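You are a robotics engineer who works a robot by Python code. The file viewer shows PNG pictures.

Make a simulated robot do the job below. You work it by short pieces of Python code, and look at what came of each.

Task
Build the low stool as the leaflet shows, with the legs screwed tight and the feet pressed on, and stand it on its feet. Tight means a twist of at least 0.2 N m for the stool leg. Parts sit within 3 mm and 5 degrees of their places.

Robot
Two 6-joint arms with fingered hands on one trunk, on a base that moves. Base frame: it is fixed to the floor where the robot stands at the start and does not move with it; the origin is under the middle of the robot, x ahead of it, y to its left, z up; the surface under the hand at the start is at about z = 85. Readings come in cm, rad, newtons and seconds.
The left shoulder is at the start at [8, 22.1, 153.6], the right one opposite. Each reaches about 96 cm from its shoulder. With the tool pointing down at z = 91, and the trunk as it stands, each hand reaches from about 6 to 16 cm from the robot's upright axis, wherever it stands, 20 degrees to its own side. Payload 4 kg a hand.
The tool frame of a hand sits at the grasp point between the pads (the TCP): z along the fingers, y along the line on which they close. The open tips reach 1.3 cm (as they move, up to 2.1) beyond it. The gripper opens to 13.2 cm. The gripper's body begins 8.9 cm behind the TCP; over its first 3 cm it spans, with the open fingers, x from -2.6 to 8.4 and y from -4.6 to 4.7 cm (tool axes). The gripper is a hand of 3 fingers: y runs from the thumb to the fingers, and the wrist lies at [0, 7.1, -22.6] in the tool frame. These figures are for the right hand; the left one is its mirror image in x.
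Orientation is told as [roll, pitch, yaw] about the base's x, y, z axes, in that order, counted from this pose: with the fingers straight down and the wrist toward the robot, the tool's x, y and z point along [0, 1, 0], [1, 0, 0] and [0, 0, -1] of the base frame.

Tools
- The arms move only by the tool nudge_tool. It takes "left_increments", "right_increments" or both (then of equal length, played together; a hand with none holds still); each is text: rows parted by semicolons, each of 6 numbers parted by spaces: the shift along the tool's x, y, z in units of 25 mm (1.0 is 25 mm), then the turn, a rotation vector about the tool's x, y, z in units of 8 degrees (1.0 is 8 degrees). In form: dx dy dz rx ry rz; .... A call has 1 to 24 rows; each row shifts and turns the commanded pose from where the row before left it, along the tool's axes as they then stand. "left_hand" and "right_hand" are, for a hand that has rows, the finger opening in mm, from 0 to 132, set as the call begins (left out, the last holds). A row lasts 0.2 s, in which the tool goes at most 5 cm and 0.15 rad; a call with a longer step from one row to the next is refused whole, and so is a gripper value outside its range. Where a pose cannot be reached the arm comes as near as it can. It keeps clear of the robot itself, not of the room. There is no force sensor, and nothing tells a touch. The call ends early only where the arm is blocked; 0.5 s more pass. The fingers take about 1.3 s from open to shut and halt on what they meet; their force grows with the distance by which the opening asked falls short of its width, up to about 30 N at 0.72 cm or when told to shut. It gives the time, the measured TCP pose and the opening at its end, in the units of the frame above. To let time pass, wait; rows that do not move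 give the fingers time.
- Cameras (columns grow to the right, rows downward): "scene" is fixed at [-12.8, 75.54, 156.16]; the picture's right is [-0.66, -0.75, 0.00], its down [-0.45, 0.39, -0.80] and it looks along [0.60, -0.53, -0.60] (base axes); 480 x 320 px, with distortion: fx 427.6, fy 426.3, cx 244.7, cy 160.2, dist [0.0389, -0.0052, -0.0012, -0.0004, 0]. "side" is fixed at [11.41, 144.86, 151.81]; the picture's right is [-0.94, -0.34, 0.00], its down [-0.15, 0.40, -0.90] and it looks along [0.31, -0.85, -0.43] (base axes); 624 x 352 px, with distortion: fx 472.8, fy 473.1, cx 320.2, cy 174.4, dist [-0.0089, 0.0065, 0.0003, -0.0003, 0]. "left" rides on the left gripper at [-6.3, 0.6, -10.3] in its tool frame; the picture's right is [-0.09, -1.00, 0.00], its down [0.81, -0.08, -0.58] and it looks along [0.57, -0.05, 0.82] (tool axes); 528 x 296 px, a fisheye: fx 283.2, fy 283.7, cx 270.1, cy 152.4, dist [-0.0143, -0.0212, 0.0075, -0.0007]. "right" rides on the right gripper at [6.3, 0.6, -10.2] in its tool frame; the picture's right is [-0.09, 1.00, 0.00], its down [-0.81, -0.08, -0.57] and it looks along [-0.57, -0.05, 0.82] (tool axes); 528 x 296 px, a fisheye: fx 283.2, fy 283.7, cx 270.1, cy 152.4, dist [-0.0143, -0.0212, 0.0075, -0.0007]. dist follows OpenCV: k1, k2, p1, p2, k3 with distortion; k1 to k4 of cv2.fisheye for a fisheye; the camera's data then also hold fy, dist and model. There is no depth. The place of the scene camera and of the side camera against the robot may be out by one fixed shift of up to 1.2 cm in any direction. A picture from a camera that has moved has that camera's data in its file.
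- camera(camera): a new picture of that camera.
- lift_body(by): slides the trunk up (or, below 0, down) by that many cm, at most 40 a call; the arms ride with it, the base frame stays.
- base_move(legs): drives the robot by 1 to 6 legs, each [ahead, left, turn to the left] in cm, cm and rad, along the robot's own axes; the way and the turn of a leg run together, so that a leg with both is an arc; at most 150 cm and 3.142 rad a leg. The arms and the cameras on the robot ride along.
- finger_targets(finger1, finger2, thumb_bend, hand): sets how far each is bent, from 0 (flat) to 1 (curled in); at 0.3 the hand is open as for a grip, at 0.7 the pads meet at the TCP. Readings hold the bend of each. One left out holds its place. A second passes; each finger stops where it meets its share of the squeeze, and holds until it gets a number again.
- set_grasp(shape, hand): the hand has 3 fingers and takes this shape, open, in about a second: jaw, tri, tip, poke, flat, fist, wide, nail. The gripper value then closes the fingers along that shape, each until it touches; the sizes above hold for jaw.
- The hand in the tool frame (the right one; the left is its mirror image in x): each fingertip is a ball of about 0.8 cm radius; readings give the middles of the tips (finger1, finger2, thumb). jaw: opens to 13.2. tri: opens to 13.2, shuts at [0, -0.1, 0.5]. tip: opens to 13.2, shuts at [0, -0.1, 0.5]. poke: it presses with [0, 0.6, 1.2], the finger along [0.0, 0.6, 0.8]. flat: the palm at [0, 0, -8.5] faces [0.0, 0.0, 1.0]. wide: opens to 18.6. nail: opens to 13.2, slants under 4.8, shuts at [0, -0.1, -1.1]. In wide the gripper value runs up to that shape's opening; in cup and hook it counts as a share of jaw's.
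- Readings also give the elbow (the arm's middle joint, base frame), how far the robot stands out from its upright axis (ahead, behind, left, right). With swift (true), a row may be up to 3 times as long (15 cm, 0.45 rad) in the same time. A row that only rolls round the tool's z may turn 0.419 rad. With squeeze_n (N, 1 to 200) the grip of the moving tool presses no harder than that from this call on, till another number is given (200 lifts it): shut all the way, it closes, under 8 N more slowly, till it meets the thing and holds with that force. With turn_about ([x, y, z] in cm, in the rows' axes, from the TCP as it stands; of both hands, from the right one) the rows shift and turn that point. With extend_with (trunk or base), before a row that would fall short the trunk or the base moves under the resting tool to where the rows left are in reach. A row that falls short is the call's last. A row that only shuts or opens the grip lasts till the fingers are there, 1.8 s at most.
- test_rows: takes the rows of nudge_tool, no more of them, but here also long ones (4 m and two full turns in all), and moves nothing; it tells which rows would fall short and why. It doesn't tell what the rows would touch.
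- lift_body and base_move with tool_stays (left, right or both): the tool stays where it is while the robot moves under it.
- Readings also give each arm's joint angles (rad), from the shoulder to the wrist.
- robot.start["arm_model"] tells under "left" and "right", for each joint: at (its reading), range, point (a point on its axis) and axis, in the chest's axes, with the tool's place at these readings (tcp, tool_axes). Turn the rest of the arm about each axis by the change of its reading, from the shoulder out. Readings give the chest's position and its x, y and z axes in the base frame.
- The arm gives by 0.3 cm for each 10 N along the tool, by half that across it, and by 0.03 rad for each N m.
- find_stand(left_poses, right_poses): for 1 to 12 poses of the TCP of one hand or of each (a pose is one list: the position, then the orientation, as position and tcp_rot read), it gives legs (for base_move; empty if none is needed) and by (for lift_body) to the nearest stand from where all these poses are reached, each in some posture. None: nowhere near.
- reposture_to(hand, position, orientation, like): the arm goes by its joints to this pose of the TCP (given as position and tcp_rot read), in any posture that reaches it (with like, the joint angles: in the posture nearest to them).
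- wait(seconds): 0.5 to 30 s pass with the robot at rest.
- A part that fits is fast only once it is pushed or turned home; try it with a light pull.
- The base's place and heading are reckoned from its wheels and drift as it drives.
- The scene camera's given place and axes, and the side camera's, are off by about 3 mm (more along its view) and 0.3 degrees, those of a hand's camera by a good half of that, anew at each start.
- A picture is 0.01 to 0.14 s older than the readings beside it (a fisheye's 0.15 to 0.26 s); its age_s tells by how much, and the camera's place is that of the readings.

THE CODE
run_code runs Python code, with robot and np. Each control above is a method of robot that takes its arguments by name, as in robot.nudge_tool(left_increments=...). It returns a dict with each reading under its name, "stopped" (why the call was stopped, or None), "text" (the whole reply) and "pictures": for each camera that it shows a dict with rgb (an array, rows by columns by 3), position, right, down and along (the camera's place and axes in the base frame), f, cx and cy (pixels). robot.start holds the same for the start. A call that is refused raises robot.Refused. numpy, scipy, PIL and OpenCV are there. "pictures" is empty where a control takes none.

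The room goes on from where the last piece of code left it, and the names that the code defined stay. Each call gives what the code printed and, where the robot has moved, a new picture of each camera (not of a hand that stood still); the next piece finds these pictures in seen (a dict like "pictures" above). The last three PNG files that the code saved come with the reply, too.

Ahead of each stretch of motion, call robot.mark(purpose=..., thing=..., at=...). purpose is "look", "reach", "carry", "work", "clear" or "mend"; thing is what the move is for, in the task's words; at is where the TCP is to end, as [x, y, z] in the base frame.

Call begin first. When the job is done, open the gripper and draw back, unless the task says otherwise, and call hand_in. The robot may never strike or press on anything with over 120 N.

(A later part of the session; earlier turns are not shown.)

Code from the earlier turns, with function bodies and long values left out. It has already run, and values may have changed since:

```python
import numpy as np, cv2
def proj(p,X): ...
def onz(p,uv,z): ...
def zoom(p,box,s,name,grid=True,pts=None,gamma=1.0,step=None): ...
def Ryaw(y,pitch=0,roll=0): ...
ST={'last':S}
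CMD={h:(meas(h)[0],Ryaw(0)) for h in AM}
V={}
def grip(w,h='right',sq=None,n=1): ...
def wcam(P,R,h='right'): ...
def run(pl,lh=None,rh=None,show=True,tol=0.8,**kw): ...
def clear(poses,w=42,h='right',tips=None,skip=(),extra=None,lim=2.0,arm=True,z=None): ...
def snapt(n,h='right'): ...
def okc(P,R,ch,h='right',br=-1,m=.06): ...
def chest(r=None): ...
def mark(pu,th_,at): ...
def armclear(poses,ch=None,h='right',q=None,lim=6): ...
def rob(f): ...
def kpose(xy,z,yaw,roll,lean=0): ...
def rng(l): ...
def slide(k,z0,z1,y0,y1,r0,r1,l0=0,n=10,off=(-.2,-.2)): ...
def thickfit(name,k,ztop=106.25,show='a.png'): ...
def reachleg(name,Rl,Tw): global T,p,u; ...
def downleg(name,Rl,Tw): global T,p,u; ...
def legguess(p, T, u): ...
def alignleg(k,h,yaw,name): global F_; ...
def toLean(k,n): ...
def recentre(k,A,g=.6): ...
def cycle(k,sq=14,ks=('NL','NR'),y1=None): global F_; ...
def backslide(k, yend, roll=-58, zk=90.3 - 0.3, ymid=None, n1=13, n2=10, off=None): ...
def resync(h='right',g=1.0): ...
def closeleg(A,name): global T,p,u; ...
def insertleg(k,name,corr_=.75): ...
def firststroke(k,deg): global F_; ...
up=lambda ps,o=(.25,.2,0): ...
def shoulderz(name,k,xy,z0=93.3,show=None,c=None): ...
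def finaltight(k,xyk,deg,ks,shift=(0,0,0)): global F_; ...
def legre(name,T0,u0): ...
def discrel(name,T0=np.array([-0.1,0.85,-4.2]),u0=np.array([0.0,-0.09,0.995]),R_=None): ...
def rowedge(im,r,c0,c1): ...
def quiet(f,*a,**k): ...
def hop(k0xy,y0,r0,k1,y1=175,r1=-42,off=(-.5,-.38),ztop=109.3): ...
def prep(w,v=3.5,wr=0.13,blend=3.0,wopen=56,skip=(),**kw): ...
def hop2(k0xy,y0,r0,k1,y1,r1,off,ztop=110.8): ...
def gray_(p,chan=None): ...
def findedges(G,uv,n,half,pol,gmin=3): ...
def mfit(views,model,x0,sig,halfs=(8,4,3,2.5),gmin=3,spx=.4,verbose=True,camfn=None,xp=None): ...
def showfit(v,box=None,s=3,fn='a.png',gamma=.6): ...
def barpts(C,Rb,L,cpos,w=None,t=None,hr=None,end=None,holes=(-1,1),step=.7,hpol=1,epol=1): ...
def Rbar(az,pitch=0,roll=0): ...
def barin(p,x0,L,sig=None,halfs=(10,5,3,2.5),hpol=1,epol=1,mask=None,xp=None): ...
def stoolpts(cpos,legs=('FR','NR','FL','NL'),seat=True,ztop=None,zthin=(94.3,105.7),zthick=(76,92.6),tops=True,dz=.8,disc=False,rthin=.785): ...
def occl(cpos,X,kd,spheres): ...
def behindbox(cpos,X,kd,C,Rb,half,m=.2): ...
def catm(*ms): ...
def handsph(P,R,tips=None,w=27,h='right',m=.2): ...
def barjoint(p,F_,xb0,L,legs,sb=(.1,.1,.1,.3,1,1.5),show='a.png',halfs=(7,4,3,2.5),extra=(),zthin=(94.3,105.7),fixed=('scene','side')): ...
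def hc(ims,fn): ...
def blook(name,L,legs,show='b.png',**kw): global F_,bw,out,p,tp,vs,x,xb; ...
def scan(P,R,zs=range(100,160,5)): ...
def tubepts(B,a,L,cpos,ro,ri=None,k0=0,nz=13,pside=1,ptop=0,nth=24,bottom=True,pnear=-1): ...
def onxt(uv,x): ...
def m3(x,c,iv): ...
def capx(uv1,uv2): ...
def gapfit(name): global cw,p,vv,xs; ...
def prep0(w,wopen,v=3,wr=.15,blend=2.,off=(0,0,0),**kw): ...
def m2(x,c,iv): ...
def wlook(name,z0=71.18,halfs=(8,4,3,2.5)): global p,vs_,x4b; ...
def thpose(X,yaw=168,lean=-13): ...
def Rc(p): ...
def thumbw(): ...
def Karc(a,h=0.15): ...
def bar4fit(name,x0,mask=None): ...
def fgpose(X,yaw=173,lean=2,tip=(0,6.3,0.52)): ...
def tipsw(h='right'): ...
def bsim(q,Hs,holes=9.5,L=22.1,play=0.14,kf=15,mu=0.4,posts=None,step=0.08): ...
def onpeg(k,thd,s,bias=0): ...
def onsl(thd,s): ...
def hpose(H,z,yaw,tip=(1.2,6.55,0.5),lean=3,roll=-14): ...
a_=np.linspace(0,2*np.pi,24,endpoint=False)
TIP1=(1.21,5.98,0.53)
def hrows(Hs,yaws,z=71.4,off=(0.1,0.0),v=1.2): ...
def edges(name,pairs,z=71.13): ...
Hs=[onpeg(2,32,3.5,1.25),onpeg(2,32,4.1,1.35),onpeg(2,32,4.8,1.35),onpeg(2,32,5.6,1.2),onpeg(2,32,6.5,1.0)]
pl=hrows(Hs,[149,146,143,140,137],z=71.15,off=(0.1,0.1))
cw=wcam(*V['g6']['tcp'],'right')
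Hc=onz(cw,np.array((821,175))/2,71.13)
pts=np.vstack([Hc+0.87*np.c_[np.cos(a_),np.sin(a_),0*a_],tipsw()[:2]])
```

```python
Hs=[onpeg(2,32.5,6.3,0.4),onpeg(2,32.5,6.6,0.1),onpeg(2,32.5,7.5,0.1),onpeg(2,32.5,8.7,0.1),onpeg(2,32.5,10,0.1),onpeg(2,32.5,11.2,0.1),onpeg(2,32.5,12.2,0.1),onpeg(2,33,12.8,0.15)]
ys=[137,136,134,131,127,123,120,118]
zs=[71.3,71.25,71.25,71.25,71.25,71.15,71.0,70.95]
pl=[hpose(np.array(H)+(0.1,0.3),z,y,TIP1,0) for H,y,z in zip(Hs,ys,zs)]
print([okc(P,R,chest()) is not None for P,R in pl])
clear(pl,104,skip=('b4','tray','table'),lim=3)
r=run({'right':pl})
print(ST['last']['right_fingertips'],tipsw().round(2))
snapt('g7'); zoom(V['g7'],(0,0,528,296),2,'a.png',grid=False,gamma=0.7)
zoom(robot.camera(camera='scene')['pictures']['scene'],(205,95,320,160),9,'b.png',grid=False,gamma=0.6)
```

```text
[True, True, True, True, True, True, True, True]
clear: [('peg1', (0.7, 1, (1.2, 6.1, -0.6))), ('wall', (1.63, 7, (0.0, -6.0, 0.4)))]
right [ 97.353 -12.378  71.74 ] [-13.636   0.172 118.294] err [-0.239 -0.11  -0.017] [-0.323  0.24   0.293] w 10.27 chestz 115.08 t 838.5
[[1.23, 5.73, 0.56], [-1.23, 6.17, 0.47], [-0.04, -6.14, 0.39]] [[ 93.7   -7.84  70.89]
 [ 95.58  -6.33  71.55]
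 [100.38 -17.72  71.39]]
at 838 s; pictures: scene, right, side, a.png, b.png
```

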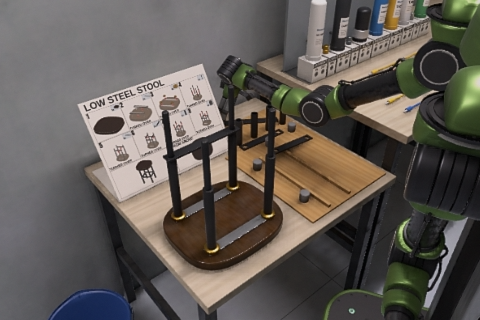

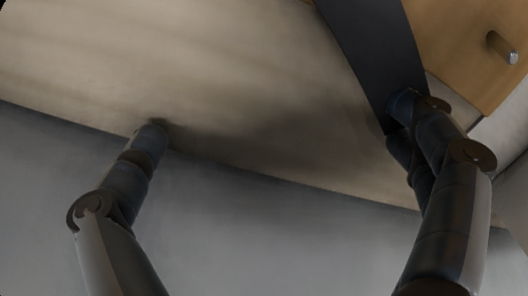

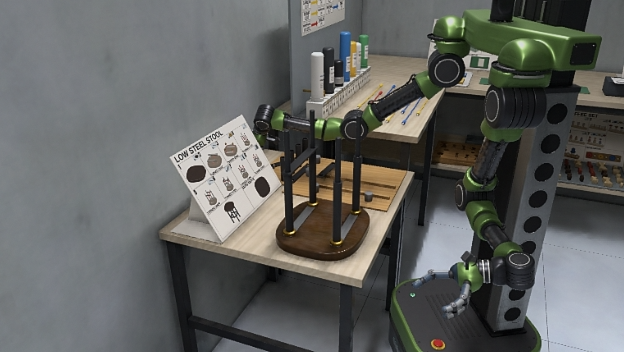

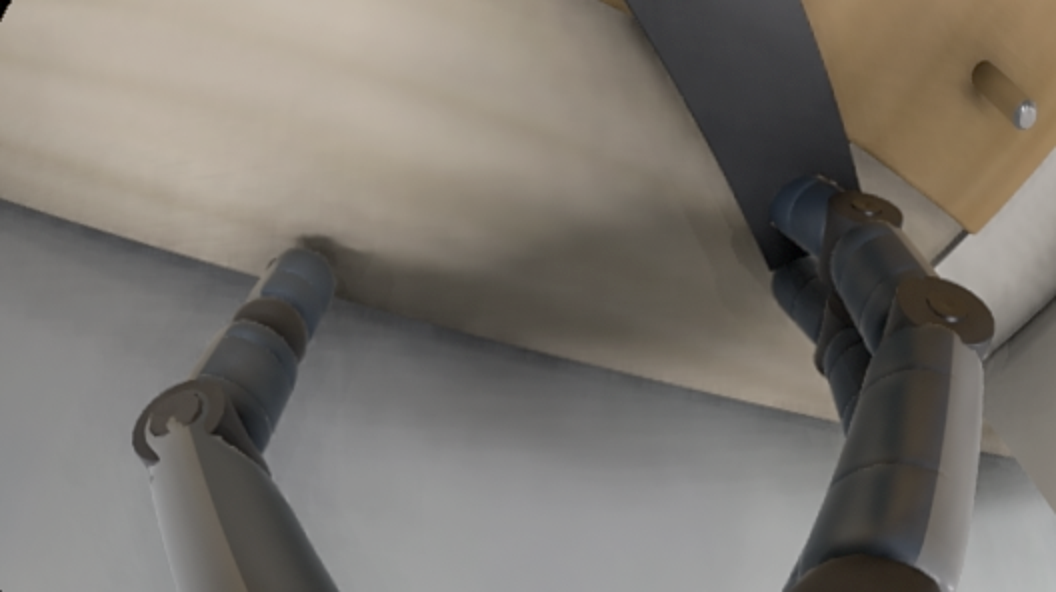

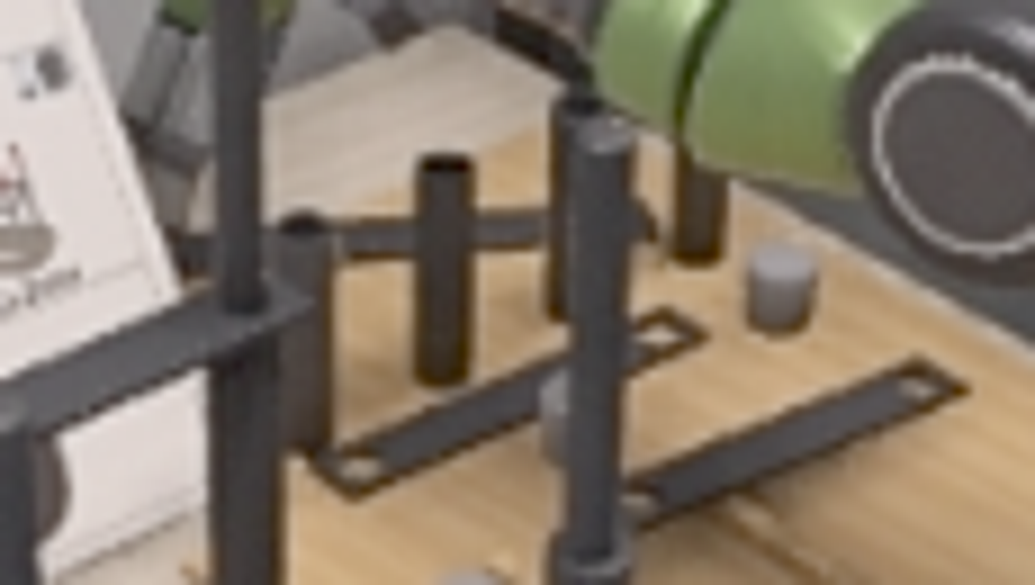

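```python
Hs=[onpeg(2,36,12.8,0.15),onpeg(2,40,12.8,0.15),onpeg(2,44.5,12.8,0.15),onpeg(2,49,12.8,0.15),onpeg(2,53,12.8,0.15)]
ys=[115,111,106.5,102,98.5]
pl=[hpose(np.array(H)+(0.1,0.3),71.05,y,TIP1,0) for H,y in zip(Hs,ys)]
print([None if okc(P,R,chest()) is None else okc(P,R,chest()).round(2)[3] for P,R in pl])
cl=clear(pl,104,skip=('b4','tray','table'),lim=3);armclear(pl)
if all(okc(P,R,chest()) is not None for P,R in pl):
    r=run({'right':pl})
    print(ST['last']['right_fingertips'],tipsw().round(2))
    snapt('g8'); zoom(V['g8'],(0,0,528,296),2,'a.png',grid=False,gamma=0.7)
    zoom(robot.camera(camera='scene')['pictures']['scene'],(205,95,320,160),9,'b.png',grid=False,gamma=0.6)
```

```text
[np.float64(0.81), np.float64(0.74), np.float64(0.66), np.float64(0.57), np.float64(0.46)]
clear: [('wall', (1.54, 1, (0.0, -6.0, 0.4)))]
 arm: [('leaflet', (3.1, 2)), ('wall', (3.3, 4))]
right [ 99.443 -16.002  71.88 ] [-13.751   0.172  98.641] err [ 0.031 -0.141  0.023] [-0.207  0.221  0.141] w 10.39 chestz 115.04 t 840.1
[[1.18, 5.96, 0.52], [-1.27, 6.1, 0.5], [-0.04, -6.14, 0.39]] [[ 97.54 -10.27  71.08]
 [ 99.86  -9.77  71.68]
 [100.5  -22.05  71.53]]
at 840 s; pictures: scene, right, side, a.png, b.png
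```

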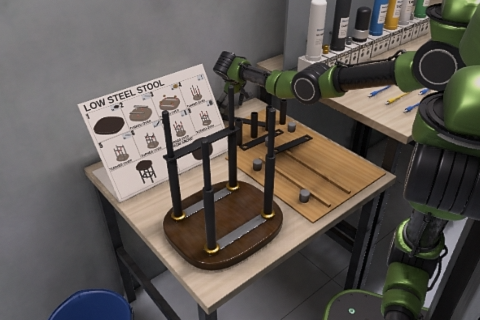

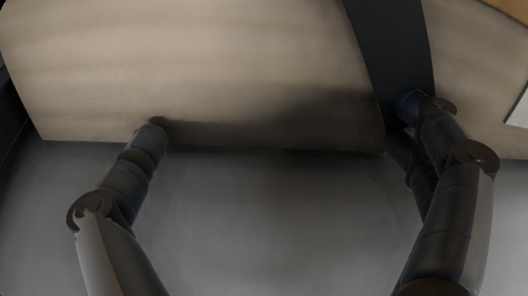

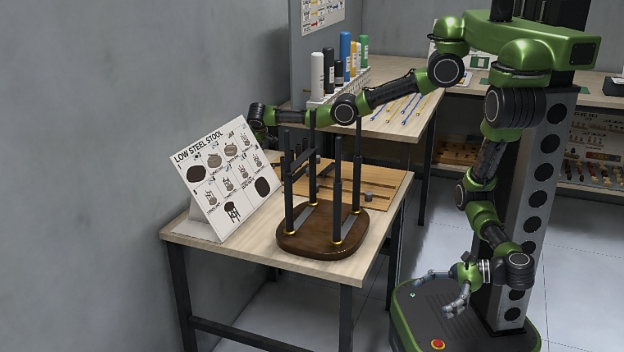

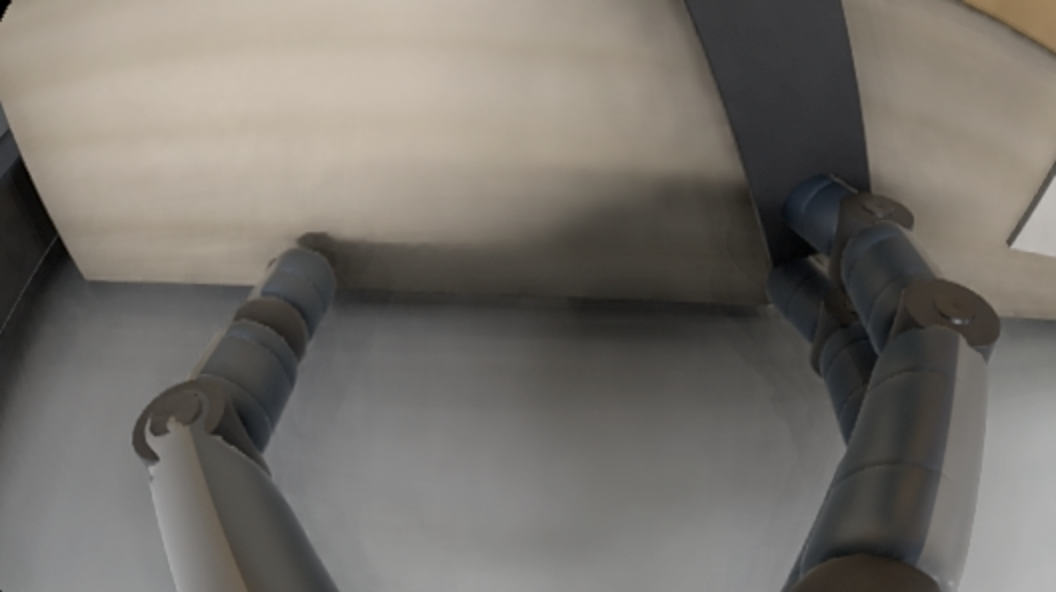

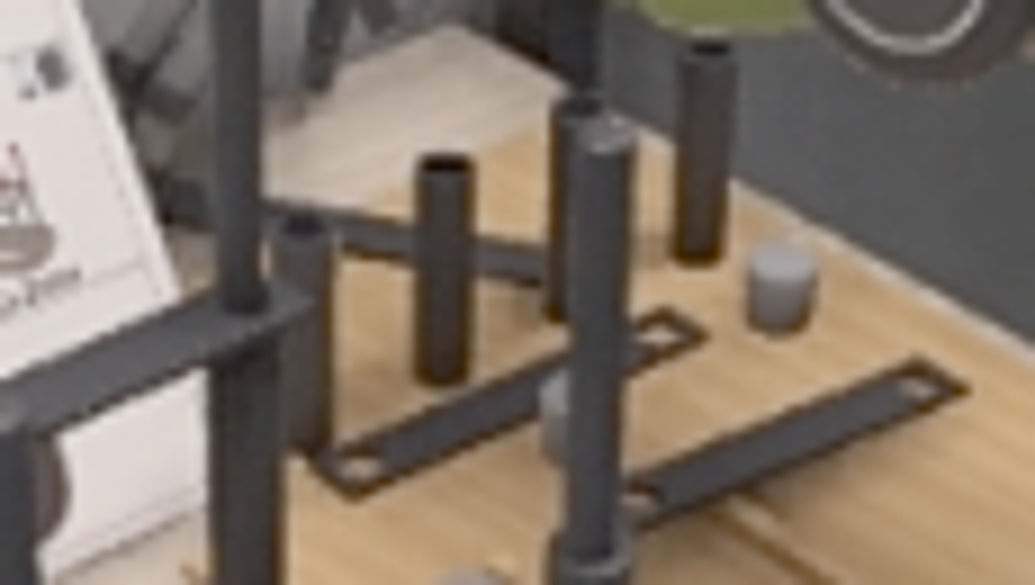

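```python
P0,R0_=CMD['right']
Pp=onpeg(2,53,10.3)+(0.1,0.3)
mark('reach','second long bar',[Pp[0],Pp[1],71.7])
r=run({'right':[(P0+np.array([0,0,0.9]),R0_),(P0+np.array([-0.1,0.05,2.2]),R0_)]},show=False)
Ph=np.array([Pp[0],Pp[1],74.2])
pl=prep0([(Ph,Ryaw(126))],104,v=1.6,wr=0.11)
if all(okc(P,R,chest()) is not None for P,R in pl):
    r=run({'right':pl},rh=38)
    print(ST['last']['right_fingertips'],tipsw().round(2))
    snapt('g9'); zoom(V['g9'],(0,0,528,296),2,'a.png',grid=False,gamma=0.7)
```

```text
rows 6
clear: [('leaflet', (1.76, 17, (0.0, 7.1, -22.6))), ('wall', (1.91, 0, (0.0, -6.0, 0.4)))]
right n 6 min margin 0.58 maxstep 0.10 bad [] qend [ 0.286  0.964  0.     0.715 -0.645 -1.405 -1.951]
 arm: [('leaflet', (1.0, 5)), ('wall', (3.5, 0))]
right [ 95.291 -11.483  74.   ] [  0.115   0.115 125.8  ] err [-0.116  0.003 -0.2  ] [-0.16   0.026 -0.2  ] w 3.32 chestz 115.04 t 842.8
[[1.2, 2.38, 0.52], [-1.25, 2.41, 0.43], [0.02, -2.44, 0.33]] [[ 92.93 -10.26  73.48]
 [ 94.89  -8.8   73.56]
 [ 96.7  -13.47  73.67]]
at 843 s; pictures: scene, right, side, a.png
```

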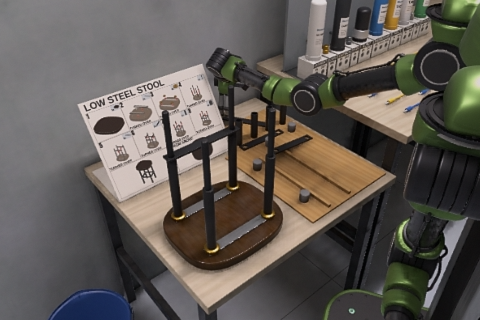

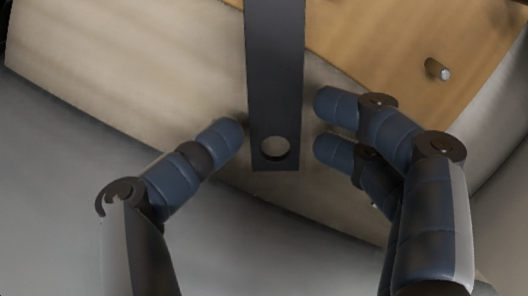

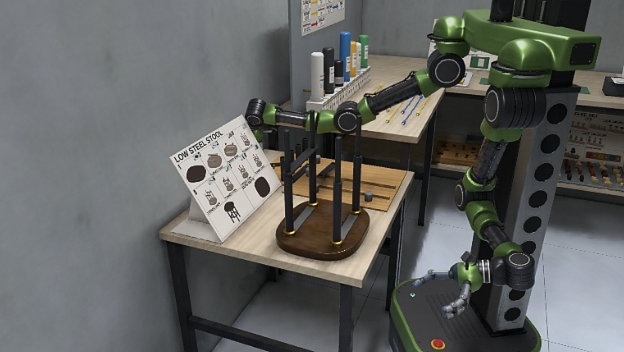

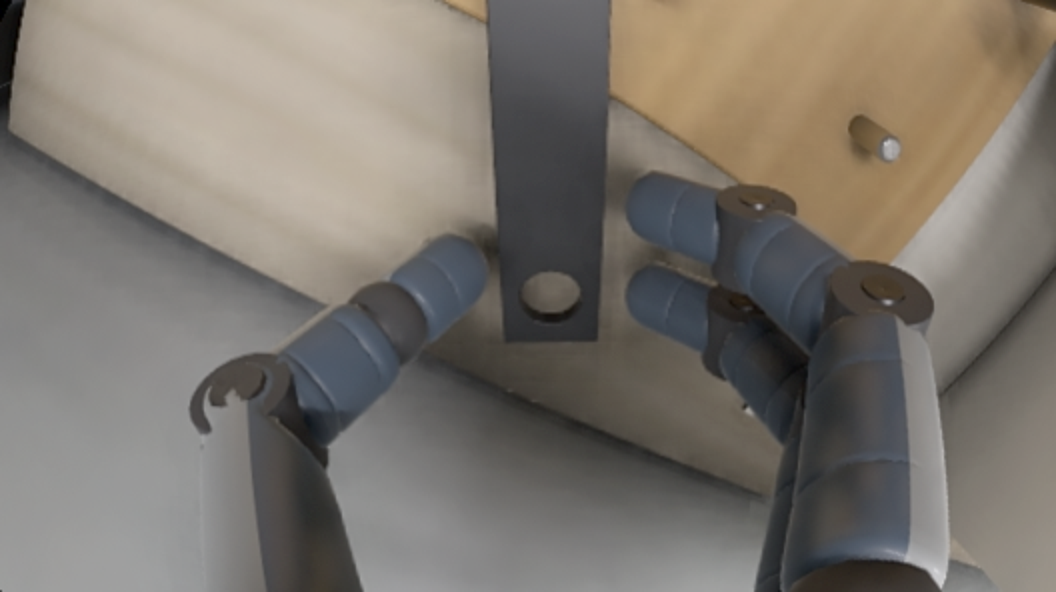

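```python
edges('g9',[('left',[(611,5),(605,170),(597,338)]),('right',[(488,5),(496,170),(505,338)])])
p=V['g9'];P,R=p['tcp'];cw=wcam(P,R,'right')
print('peg0',onz(cw,np.array((889,148))/2,72.15).round(2),'hole',onz(cw,np.array((551,297))/2,71.13).round(2))
print([onz(cw,np.array(uv)/2,70.65).round(2) for uv in [(450,3),(612,96),(740,183)]])
for uv in [(611,5),(605,170),(597,338),(488,5),(496,170),(505,338)]:
    print((R.T@(onz(cw,np.array(uv)/2,71.13)-P)).round(2))
```

```text
left [[89.97, -12.9], [93.53, -10.78], [98.07, -8.01]] th 58.8
right [[91.4, -15.28], [94.92, -13.11], [99.47, -10.37]] th 58.7
peg0 [88.49 -5.24 72.15] hole [97.51 -9.96 71.13]
[array([ 91.83, -16.12,  70.65]), array([ 91.9 , -11.57,  70.65]), array([91.96, -7.3 , 70.65])]
[5.14 1.96 2.88]
[1.01 1.61 2.87]
[-4.3   1.2   2.86]
[ 5.37 -0.8   2.88]
[ 1.25 -1.1   2.87]
[-4.04 -1.54  2.87]
at 843 s; pictures: none, as the robot has not moved
```

```python
Pg=np.array([95.15,-11.42,71.45]);Rg=Ryaw(121.3)
pl=[(Pg+[0.05,0,1.9],Ryaw(123)),(Pg+[0,0,0.9],Rg),(Pg+[0,0,0.2],Rg),(Pg,Rg)]
r=run({'right':pl},rh=42)
print(ST['last']['right_fingertips'],tipsw().round(2))
snapt('g10'); zoom(V['g10'],(132,0,452,240),3,'a.png',grid=False,gamma=0.7)
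```

```text
right [ 95.17  -11.293  71.51 ] [  0.286   0.057 121.044] err [0.02  0.127 0.06 ] [-0.197  0.215 -0.256] w 4.24 chestz 115.04 t 844.1
[[1.2, 2.86, 0.5], [-1.19, 2.9, 0.42], [-0.02, -2.96, 0.38]] [[ 92.67  -9.46  71.01]
 [ 94.69  -8.2   71.08]
 [ 96.71 -13.82  71.13]]
at 844 s; pictures: scene, right, side, a.png
```

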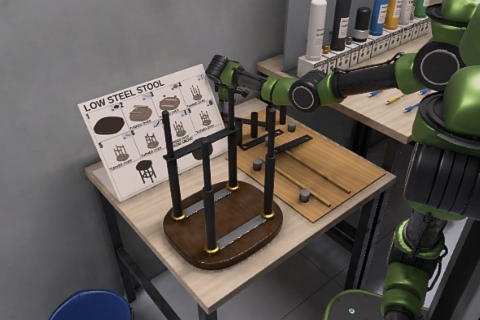

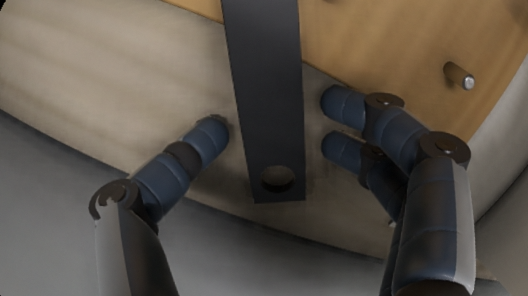

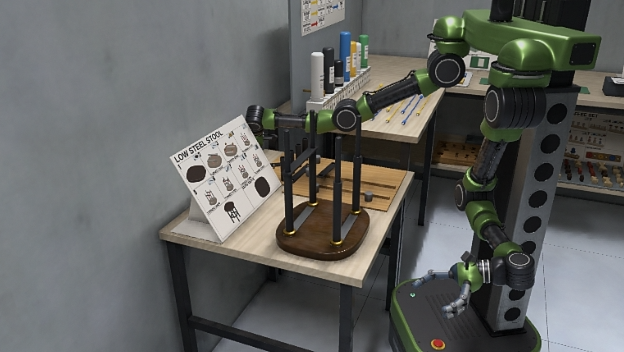

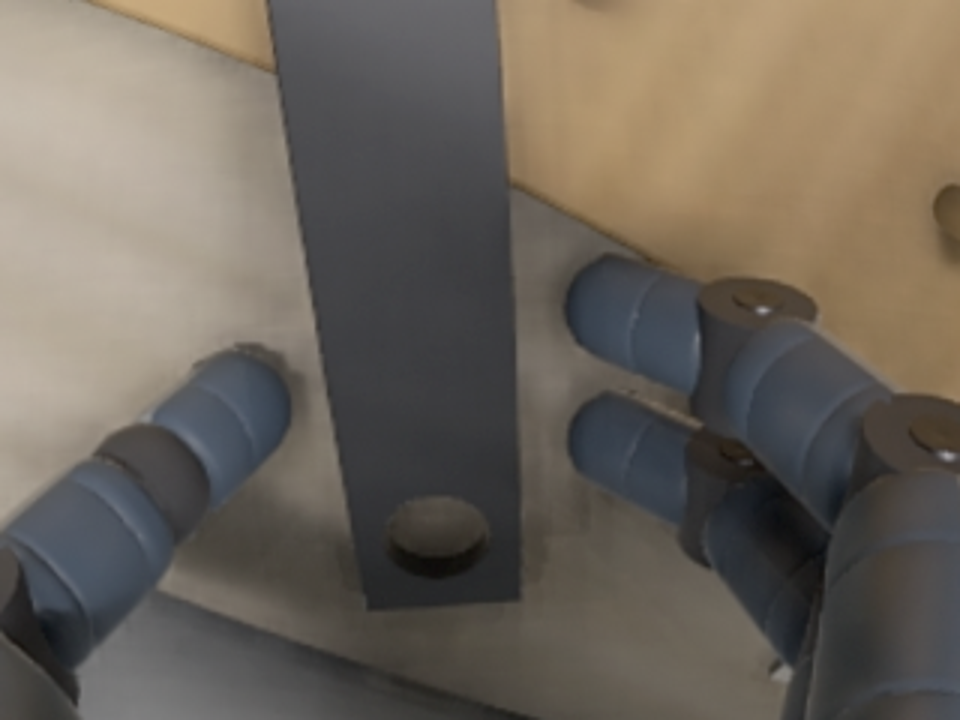

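```python
P0,R0_=CMD['right']
pl=[(P0+[0,-0.05,-0.15],R0_)]
r=run({'right':pl},show=False)
grip(0,'right',sq=30)
print(ST['last']['right_fingertips'],tipsw().round(2))
mark('carry','second long bar (to the battens for a central grip)',[55.5,0.3,72.8])
P0,R0_=CMD['right']
r=run({'right':[(P0+[0,0,0.8],R0_),(P0+[0,0,1.8],R0_),(P0+[0,0,2.6],R0_)]})
print(ST['last']['right_fingertips'],tipsw().round(2))
snapt('g11'); zoom(V['g11'],(132,0,452,240),3,'a.png',grid=False,gamma=0.7)
zoom(robot.camera(camera='scene')['pictures']['scene'],(205,95,320,160),9,'b.png',grid=False,gamma=0.6)
```

```text
right [ 95.081 -11.554  71.45 ] [  0.286   0.115 121.044] err [-0.069 -0.084  0.15 ] [-0.246  0.186 -0.256] w 2.42 chestz 114.91 t 845.7
tips [[1.19, 1.95, 0.63], [-1.2, 2.08, 0.52], [0.05, -2.19, 0.3]] bend [0.62, 0.62, 0.63]
[[1.19, 1.95, 0.63], [-1.2, 2.08, 0.52], [0.05, -2.19, 0.3]] [[ 93.05 -10.5   70.82]
 [ 95.03  -9.15  70.92]
 [ 96.17 -13.46  71.15]]
right [ 95.151 -11.593  73.96 ] [  0.172   0.    121.216] err [ 0.001 -0.123  0.06 ] [-0.089  0.147 -0.084] w 2.51 chestz 115.0 t 846.9
[[1.26, 1.97, 0.45], [-1.27, 2.04, 0.48], [0.02, -1.87, 0.31]] [[ 93.05 -10.56  73.51]
 [ 95.18  -9.19  73.48]
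 [ 96.1  -13.2   73.65]]
at 847 s; pictures: scene, right, side, a.png, b.png
```

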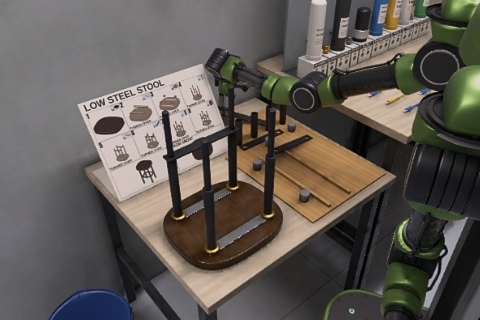

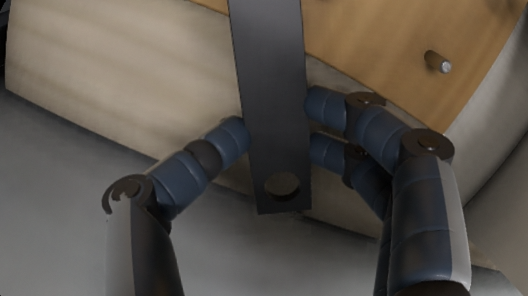

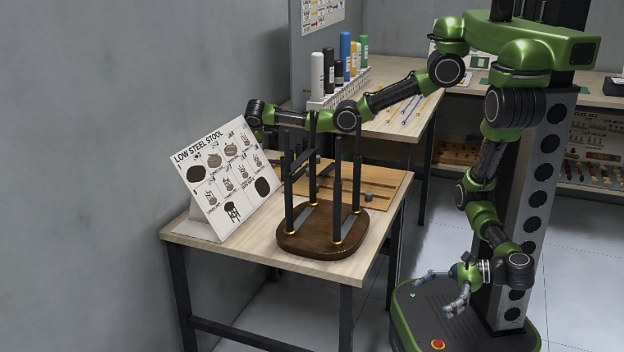

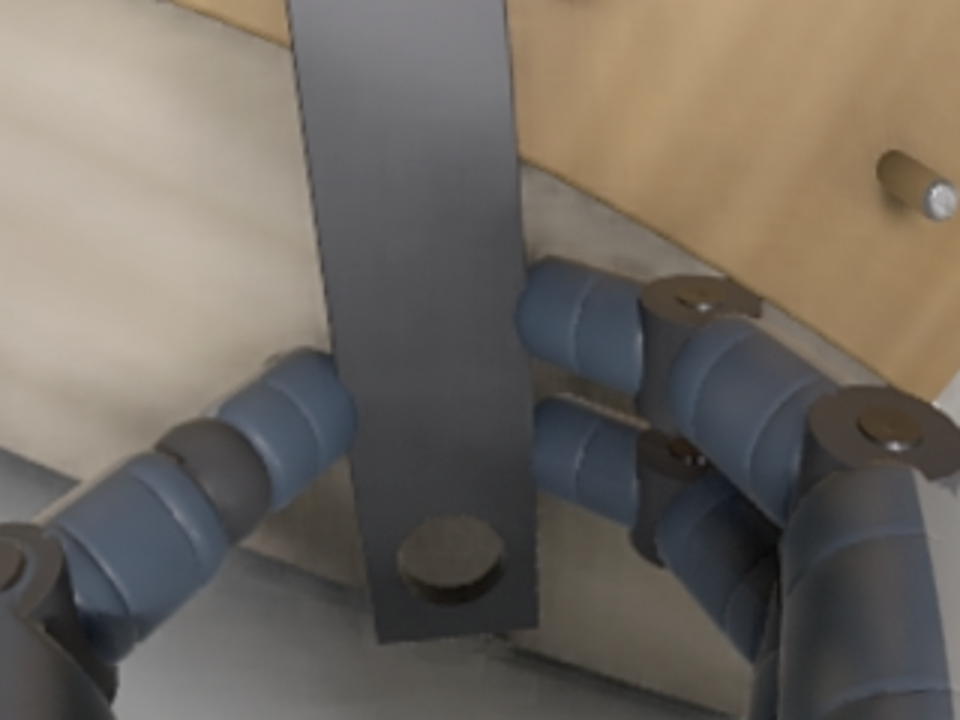

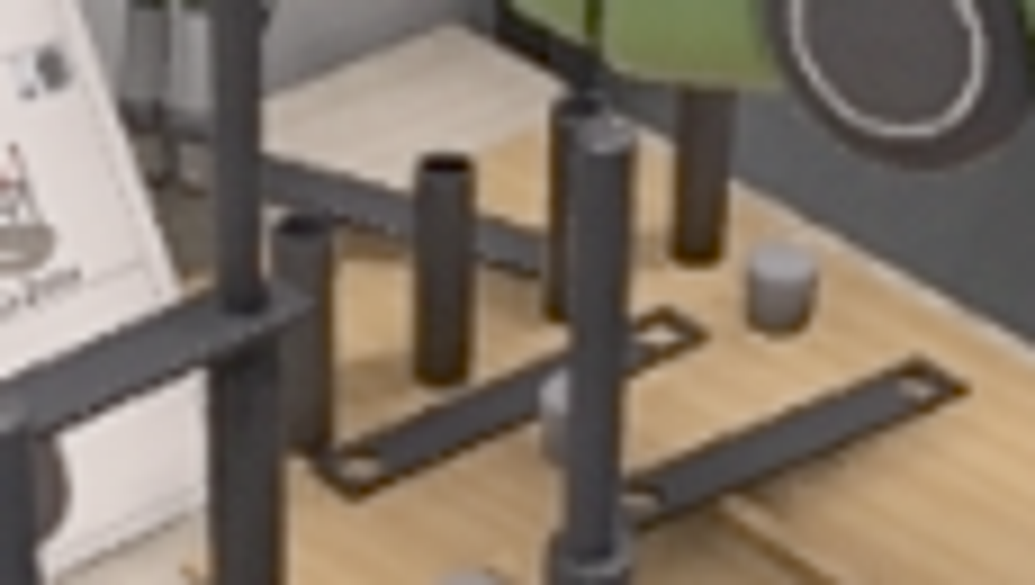

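```python
p=V['g11']
out=barin(p,[6.6,0.2,0.9,0,8,0],19.0,sig=(0.7,0.5,0.7,3,6,4))
print(out[0] if isinstance(out,tuple) else out)
try: showfit(out[1] if isinstance(out,tuple) else None,(132,0,452,240),3,'a.png')
except Exception as e: print(e,[type(o) for o in out])
zoom(robot.camera(camera='side')['pictures']['side'],(255,125,345,185),10,'b.png',grid=False,gamma=0.6)
```

```text
x [ 6.632  0.072  1.07   0.325  7.512 -3.082] 
 sd [0.032 0.008 0.05  0.066 0.382 0.901] 
 [{0: (17, 0.01, 0.11), 1: (11, -0.2, 0.26), 3: (5, 0.57, 0.57), 6: (6, -0.19, 0.19), 7: (9, 0.05, 0.06)}]
[ 6.632  0.072  1.07   0.325  7.512 -3.082]
at 847 s; pictures: a.png, b.png
```

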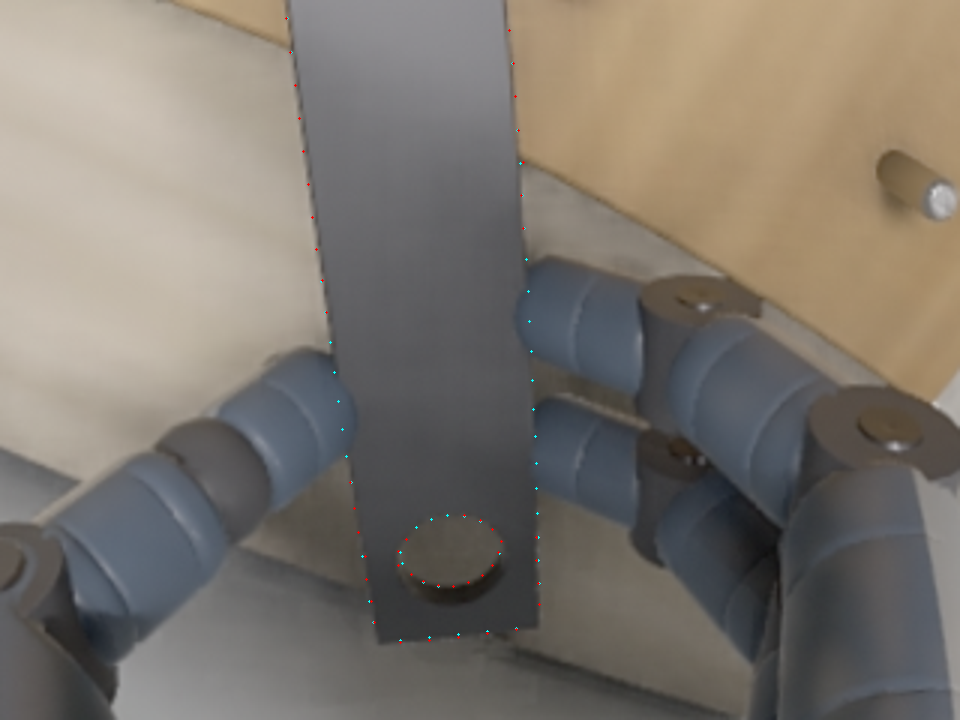

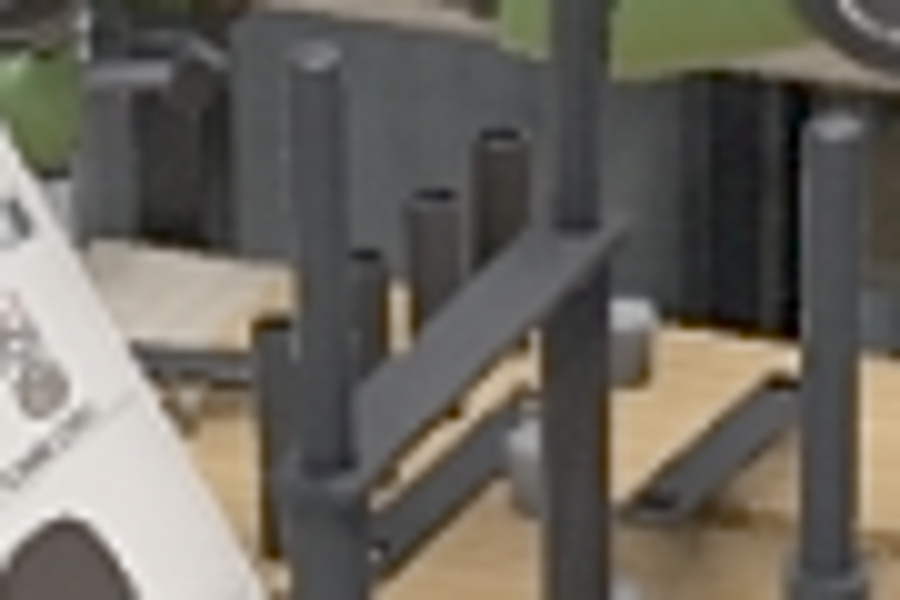

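```python
def barst(T,thd,z,roll=-7):
    a=np.radians(thd);d=np.array([np.sin(a),np.cos(a)]);return np.r_[np.array(T)+17.5*d,z],Ryaw(180-thd,0,roll)
P0,R0_=CMD['right']
w=[barst((81.0,-21.5),48,74.3,-6),barst((82.2,-23.0),35,74.3),barst((83.1,-24.6),24,74.1),barst((83.5,-25.8),19.3,73.7)]
pl=prep0(w,28,v=0.9,wr=0.06,blend=1.0)
print([tuple(q[0].round(1)) for q in pl])
mark('carry','second long bar (rest it on a peg for a central grip)',list(w[-1][0]))
r=run({'right':pl})
print(ST['last']['right_fingertips'],tipsw().round(2))
snapt('g12'); zoom(V['g12'],(0,0,528,296),2,'a.png',grid=False,gamma=0.7)
zoom(robot.camera(camera='scene')['pictures']['scene'],(205,95,320,160),9,'b.png',grid=False,gamma=0.6)
```

```text
rows 12
clear: [('peg0', (1.03, 32, (-1.2, 2.2, 0.5))), ('b4', (1.08, 35, (1.2, 2.2, 0.5))), ('leaflet', (1.53, 0, (0.0, 7.1, -22.6))), ('tray', (1.58, 35, (1.2, 2.2, 0.5)))]
right n 12 min margin 0.42 maxstep 0.10 bad [] qend [ 0.314  0.598  0.     1.375 -0.261 -1.315 -2.58 ]
 arm: [('leaflet', (1.2, 0)), ('wall', (5.2, 0))]
[(np.float64(94.8), np.float64(-11.0), np.float64(74.0)), (np.float64(94.5), np.float64(-10.5), np.float64(74.1)), (np.float64(94.2), np.float64(-10.1), np.float64(74.2)), (np.float64(93.8), np.float64(-9.7), np.float64(74.3)), (np.float64(93.3), np.float64(-9.4), np.float64(74.3)), (np.float64(92.9), np.float64(-9.1), np.float64(74.3)), (np.float64(92.4), np.float64(-8.8), np.float64(74.3)), (np.float64(91.9), np.float64(-8.7), np.float64(74.3)), (np.float64(91.2), np.float64(-8.6), np.float64(74.2)), (np.float64(90.6), np.float64(-8.6), np.float64(74.1)), (np.float64(90.0), np.float64(-8.8), np.float64(74.0)), (np.float64(89.3), np.float64(-9.3), np.float64(73.7))]
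right [89.105 -9.299 73.74 ] [ -6.646  -0.057 160.578] err [-0.179 -0.016  0.04 ] [-0.315  0.171 -0.122] w 2.52 chestz 115.0 t 849.9
[[1.26, 1.97, 0.45], [-1.27, 2.04, 0.48], [0.02, -1.87, 0.31]] [[86.85 -9.78 73.15]
 [87.62 -7.38 73.41]
 [90.87 -9.91 73.43]]
at 850 s; pictures: scene, right, side, a.png, b.png
```

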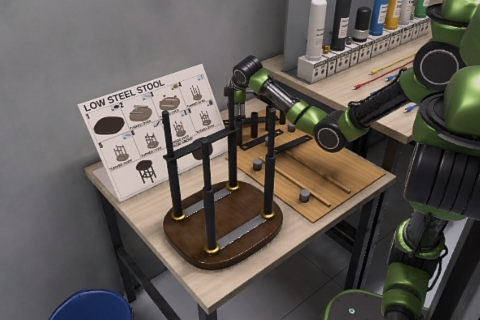

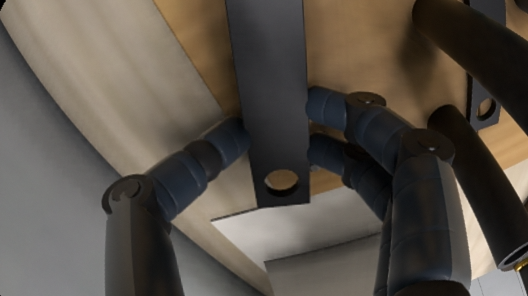

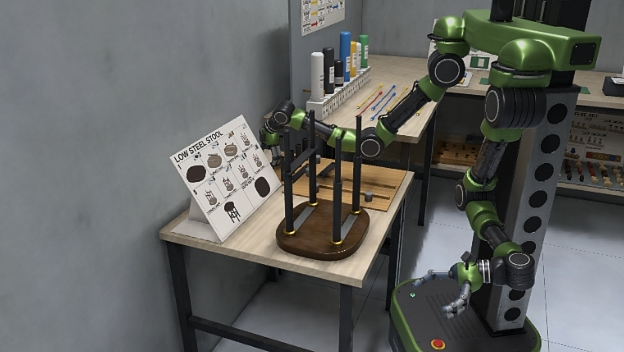

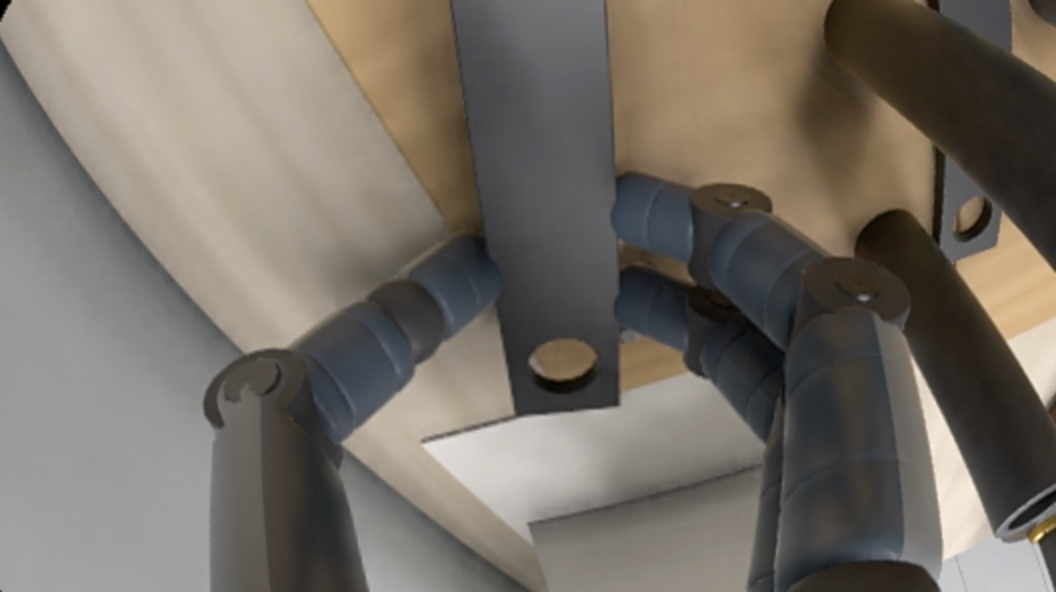

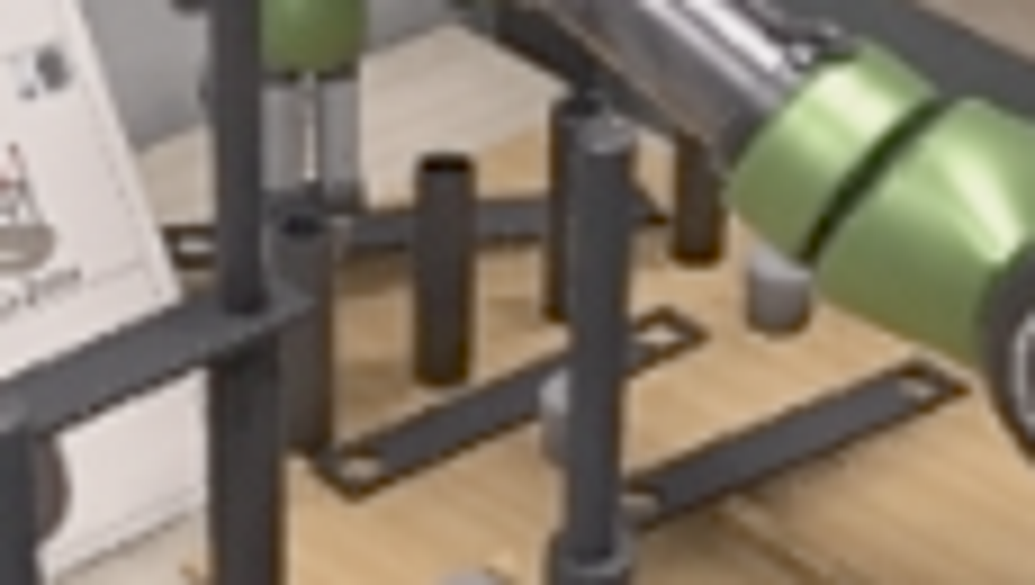

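```python
p=V['g12'];P,R=p['tcp'];cw=wcam(P,R,'right')
out=barin(p,[6.6,0.1,0.4,0,1,-2],19.0,sig=(0.7,0.5,0.7,3,6,4));xq=out[0]
print('peg0',onz(cw,np.array((629,334))/2,72.15).round(2))
print('tray edge',[onz(cw,np.array(uv)/2,70.65).round(2) for uv in [(307,3),(380,117),(443,217)]])
print('leaflet corner',onz(cw,np.array((423,441))/2,70.3).round(2))
print('sl2,sl1 base',onz(cw,np.array((862,32))/2,70.65).round(2),onz(cw,np.array((888,243))/2,70.65).round(2))
for nm in ['g1','g2','g3']:
    c2=wcam(*V[nm]['tcp'],'right');print(nm,onz(c2,np.array({'g1':(431,347),'g2':(491,417),'g3':(504,417)}[nm])/2,70.3).round(2))
az=np.radians(xq[3]);pt=np.radians(xq[4])
C=P+R@xq[:3]
dd=R@np.array([-np.cos(az)*np.cos(pt),np.sin(az),-np.sin(pt)])
print('C',C.round(2),'dir',dd.round(3),'th',np.degrees(np.arctan2(dd[0],dd[1])),'slope',np.degrees(np.arcsin(dd[2])),'tail',(C-11.05*dd).round(2))
zoom(p,(280,130,360,200),10,'a.png',grid=False,gamma=0.6)
```

```text
x [ 6.677  0.094  0.262 -0.013  0.717 -2.128] 
 sd [0.032 0.007 0.042 0.065 0.32  0.788] 
 [{0: (14, -0.16, 0.26), 1: (11, -0.1, 0.24), 3: (5, 0.89, 0.89), 6: (9, -0.09, 0.09), 7: (9, -0.04, 0.12)}]
peg0 [88.42 -5.06 72.15]
tray edge [array([ 91.72, -16.51,  70.65]), array([ 91.72, -13.09,  70.65]), array([91.79, -9.84, 70.65])]
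leaflet corner [98.32 -0.87 70.3 ]
sl2,sl1 base [ 79.82 -10.69  70.65] [79.7  -3.57 70.65]
g1 [98.43 -1.11 70.3 ]
g2 [98.68 -0.97 70.3 ]
g3 [98.46 -1.25 70.3 ]
C [ 86.82 -15.49  72.71] dir [0.33  0.935 0.128] th 19.441944504109134 slope 7.36300245461672 tail [ 83.17 -25.83  71.29]
at 850 s; pictures: a.png
```

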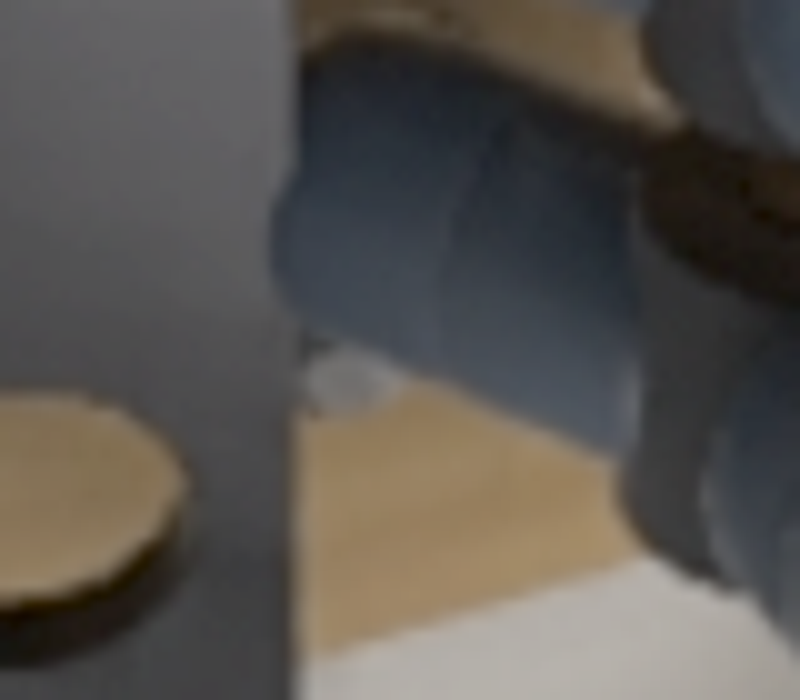

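```python
P0,R0_=CMD['right'];nn=np.array([0.943,-0.333,0])
Rn=Ryaw(160.6,0,-6)
r=run({'right':[(P0+0.3*nn+[0,0,-0.15],R0_),(P0+0.36*nn+[0,0,-0.55],Rn),(P0+0.36*nn+[0,0,-0.85],Rn)]})
grip(42,'right')
print(ST['last']['right_fingertips'],tipsw().round(2))
snapt('g13'); zoom(V['g13'],(0,0,528,296),2,'a.png',grid=False,gamma=0.7)
p=V['g13'];P,R=p['tcp']
out=barin(p,[6.6,0.1,0.4,0,0,0],19.0,sig=(0.7,0.5,0.7,3,6,6));xq=out[0]
def barworld(p,xq):
    P,R=p['tcp'];az=np.radians(xq[3]);pt=np.radians(xq[4])
    C=P+R@xq[:3];dd=R@np.array([-np.cos(az)*np.cos(pt),np.sin(az),-np.sin(pt)])
    print('C',C.round(2),'th %.2f'%np.degrees(np.arctan2(dd[0],dd[1])),'slope %.2f'%np.degrees(np.arcsin(dd[2])))
    return C,dd
C4,d4=barworld(p,xq)
```

```text
right [89.396 -9.478 73.12 ] [ -5.73    0.229 160.177] err [-0.228 -0.075  0.27 ] [-0.332 -0.125 -0.423] w 2.56 chestz 115.03 t 850.9
right [89.495 -9.398 72.62 ] [ -5.901   0.057 160.406] err [-0.128  0.005 -0.23 ] [-0.112 -0.021 -0.194] w 4.17 chestz 114.96 t 852.0
tips [[1.1, 2.92, 0.51], [-1.2, 2.84, 0.56], [0.04, -2.9, 0.39]] bend [0.58, 0.58, 0.58]
[[1.1, 2.92, 0.51], [-1.2, 2.84, 0.56], [0.04, -2.9, 0.39]] [[ 86.4   -9.4   72.  ]
 [ 87.24  -7.27  72.18]
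 [ 92.23 -10.37  72.23]]
x [ 7.313  0.171 -0.626 -0.653  0.61   1.449] 
 sd [0.056 0.01  0.048 0.062 0.406 2.113] 
 [{0: (13, -0.02, 0.05), 1: (12, 0.01, 0.09), 3: (3, -0.0, 0.09)}]
C [ 86.87 -16.25  72.49] th 20.24 slope 6.51
at 852 s; pictures: scene, right, side, a.png
```

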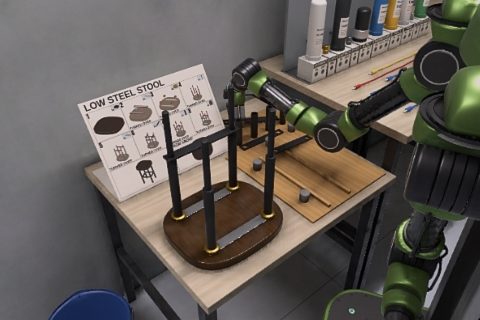

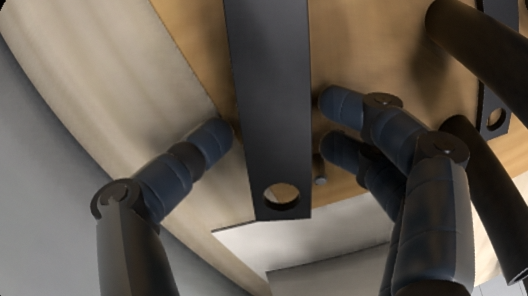

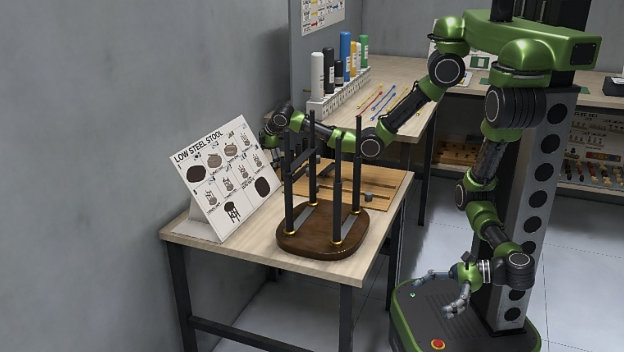

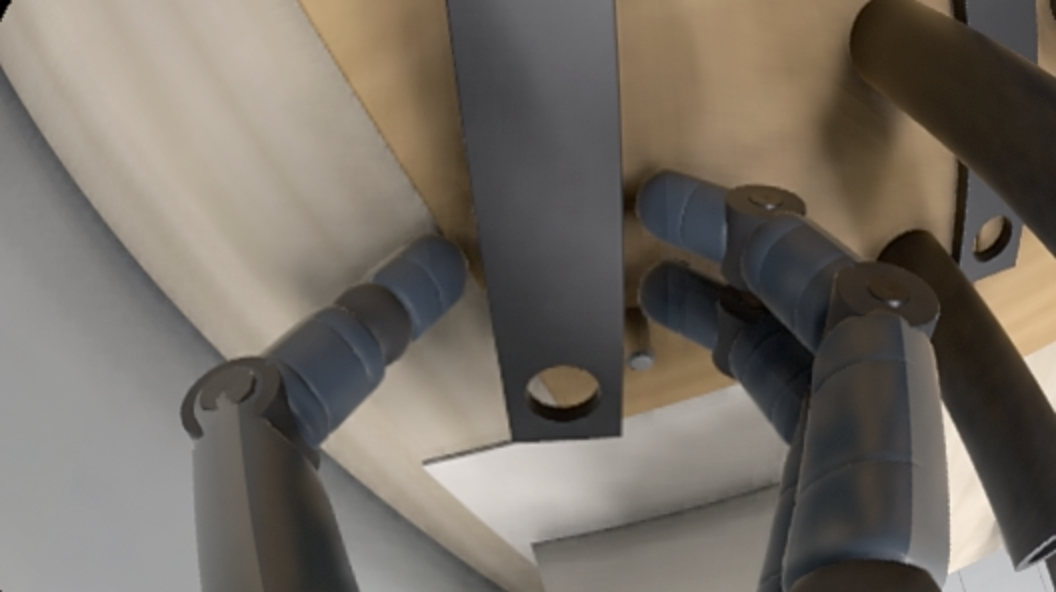

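```python
out=barin(p,[6.7,0.15,-0.3,-0.5,0,0],19.0,sig=(0.7,0.5,0.7,3,4,4),hpol=-1);xq=out[0]
showfit(out[1],(132,0,452,240),3,'a.png')
C4,d4=barworld(p,xq)
cw=wcam(*p['tcp'],'right');print('peg0',onz(cw,np.array((641,361))/2,72.15).round(2))
Rn=Ryaw(159.8,0,-6)
Pn=C4+0.5*d4+np.array([0,0,0.2])
pl=prep0([(Pn,Rn)],41,v=1.5,wr=0.06)
print(Pn)
```

```text
x [ 7.297  0.174 -0.621 -0.655  0.606  0.719] 
 sd [0.053 0.009 0.047 0.061 0.406 1.95 ] 
 [{0: (13, -0.01, 0.09), 1: (12, 0.01, 0.08), 3: (3, -0.02, 0.14), 7: (2, 0.3, 1.34)}]
C [ 86.88 -16.24  72.49] th 20.25 slope 6.51
peg0 [88.61 -5.23 72.15]
rows 5
clear: [('b4', (0.19, 8, (1.2, 2.9, 0.5))), ('tray', (0.64, 14, (1.2, 2.9, 0.5))), ('sl3', (0.85, 14, (1.2, 5.0, -4.6))), ('table', (1.12, 14, (1.2, 2.9, 0.5))), ('sl2', (1.41, 11, (-1.2, 5.0, -4.6))), ('peg1', (1.44, 3, (1.2, 2.9, 0.5))), ('peg0', (1.5, 0, (-1.2, 2.9, 0.5))), ('peg2', (1.92, 14, (0.0, -2.9, 0.4)))]
right n 5 min margin 0.33 maxstep 0.04 bad [] qend [ 0.417  0.511  0.     1.495 -0.216 -1.335 -2.676]
 arm: [('sl3', (5.3, 4)), ('ntable', (5.6, 4))]
[ 87.048 -15.773  72.744]
at 852 s; pictures: a.png
```

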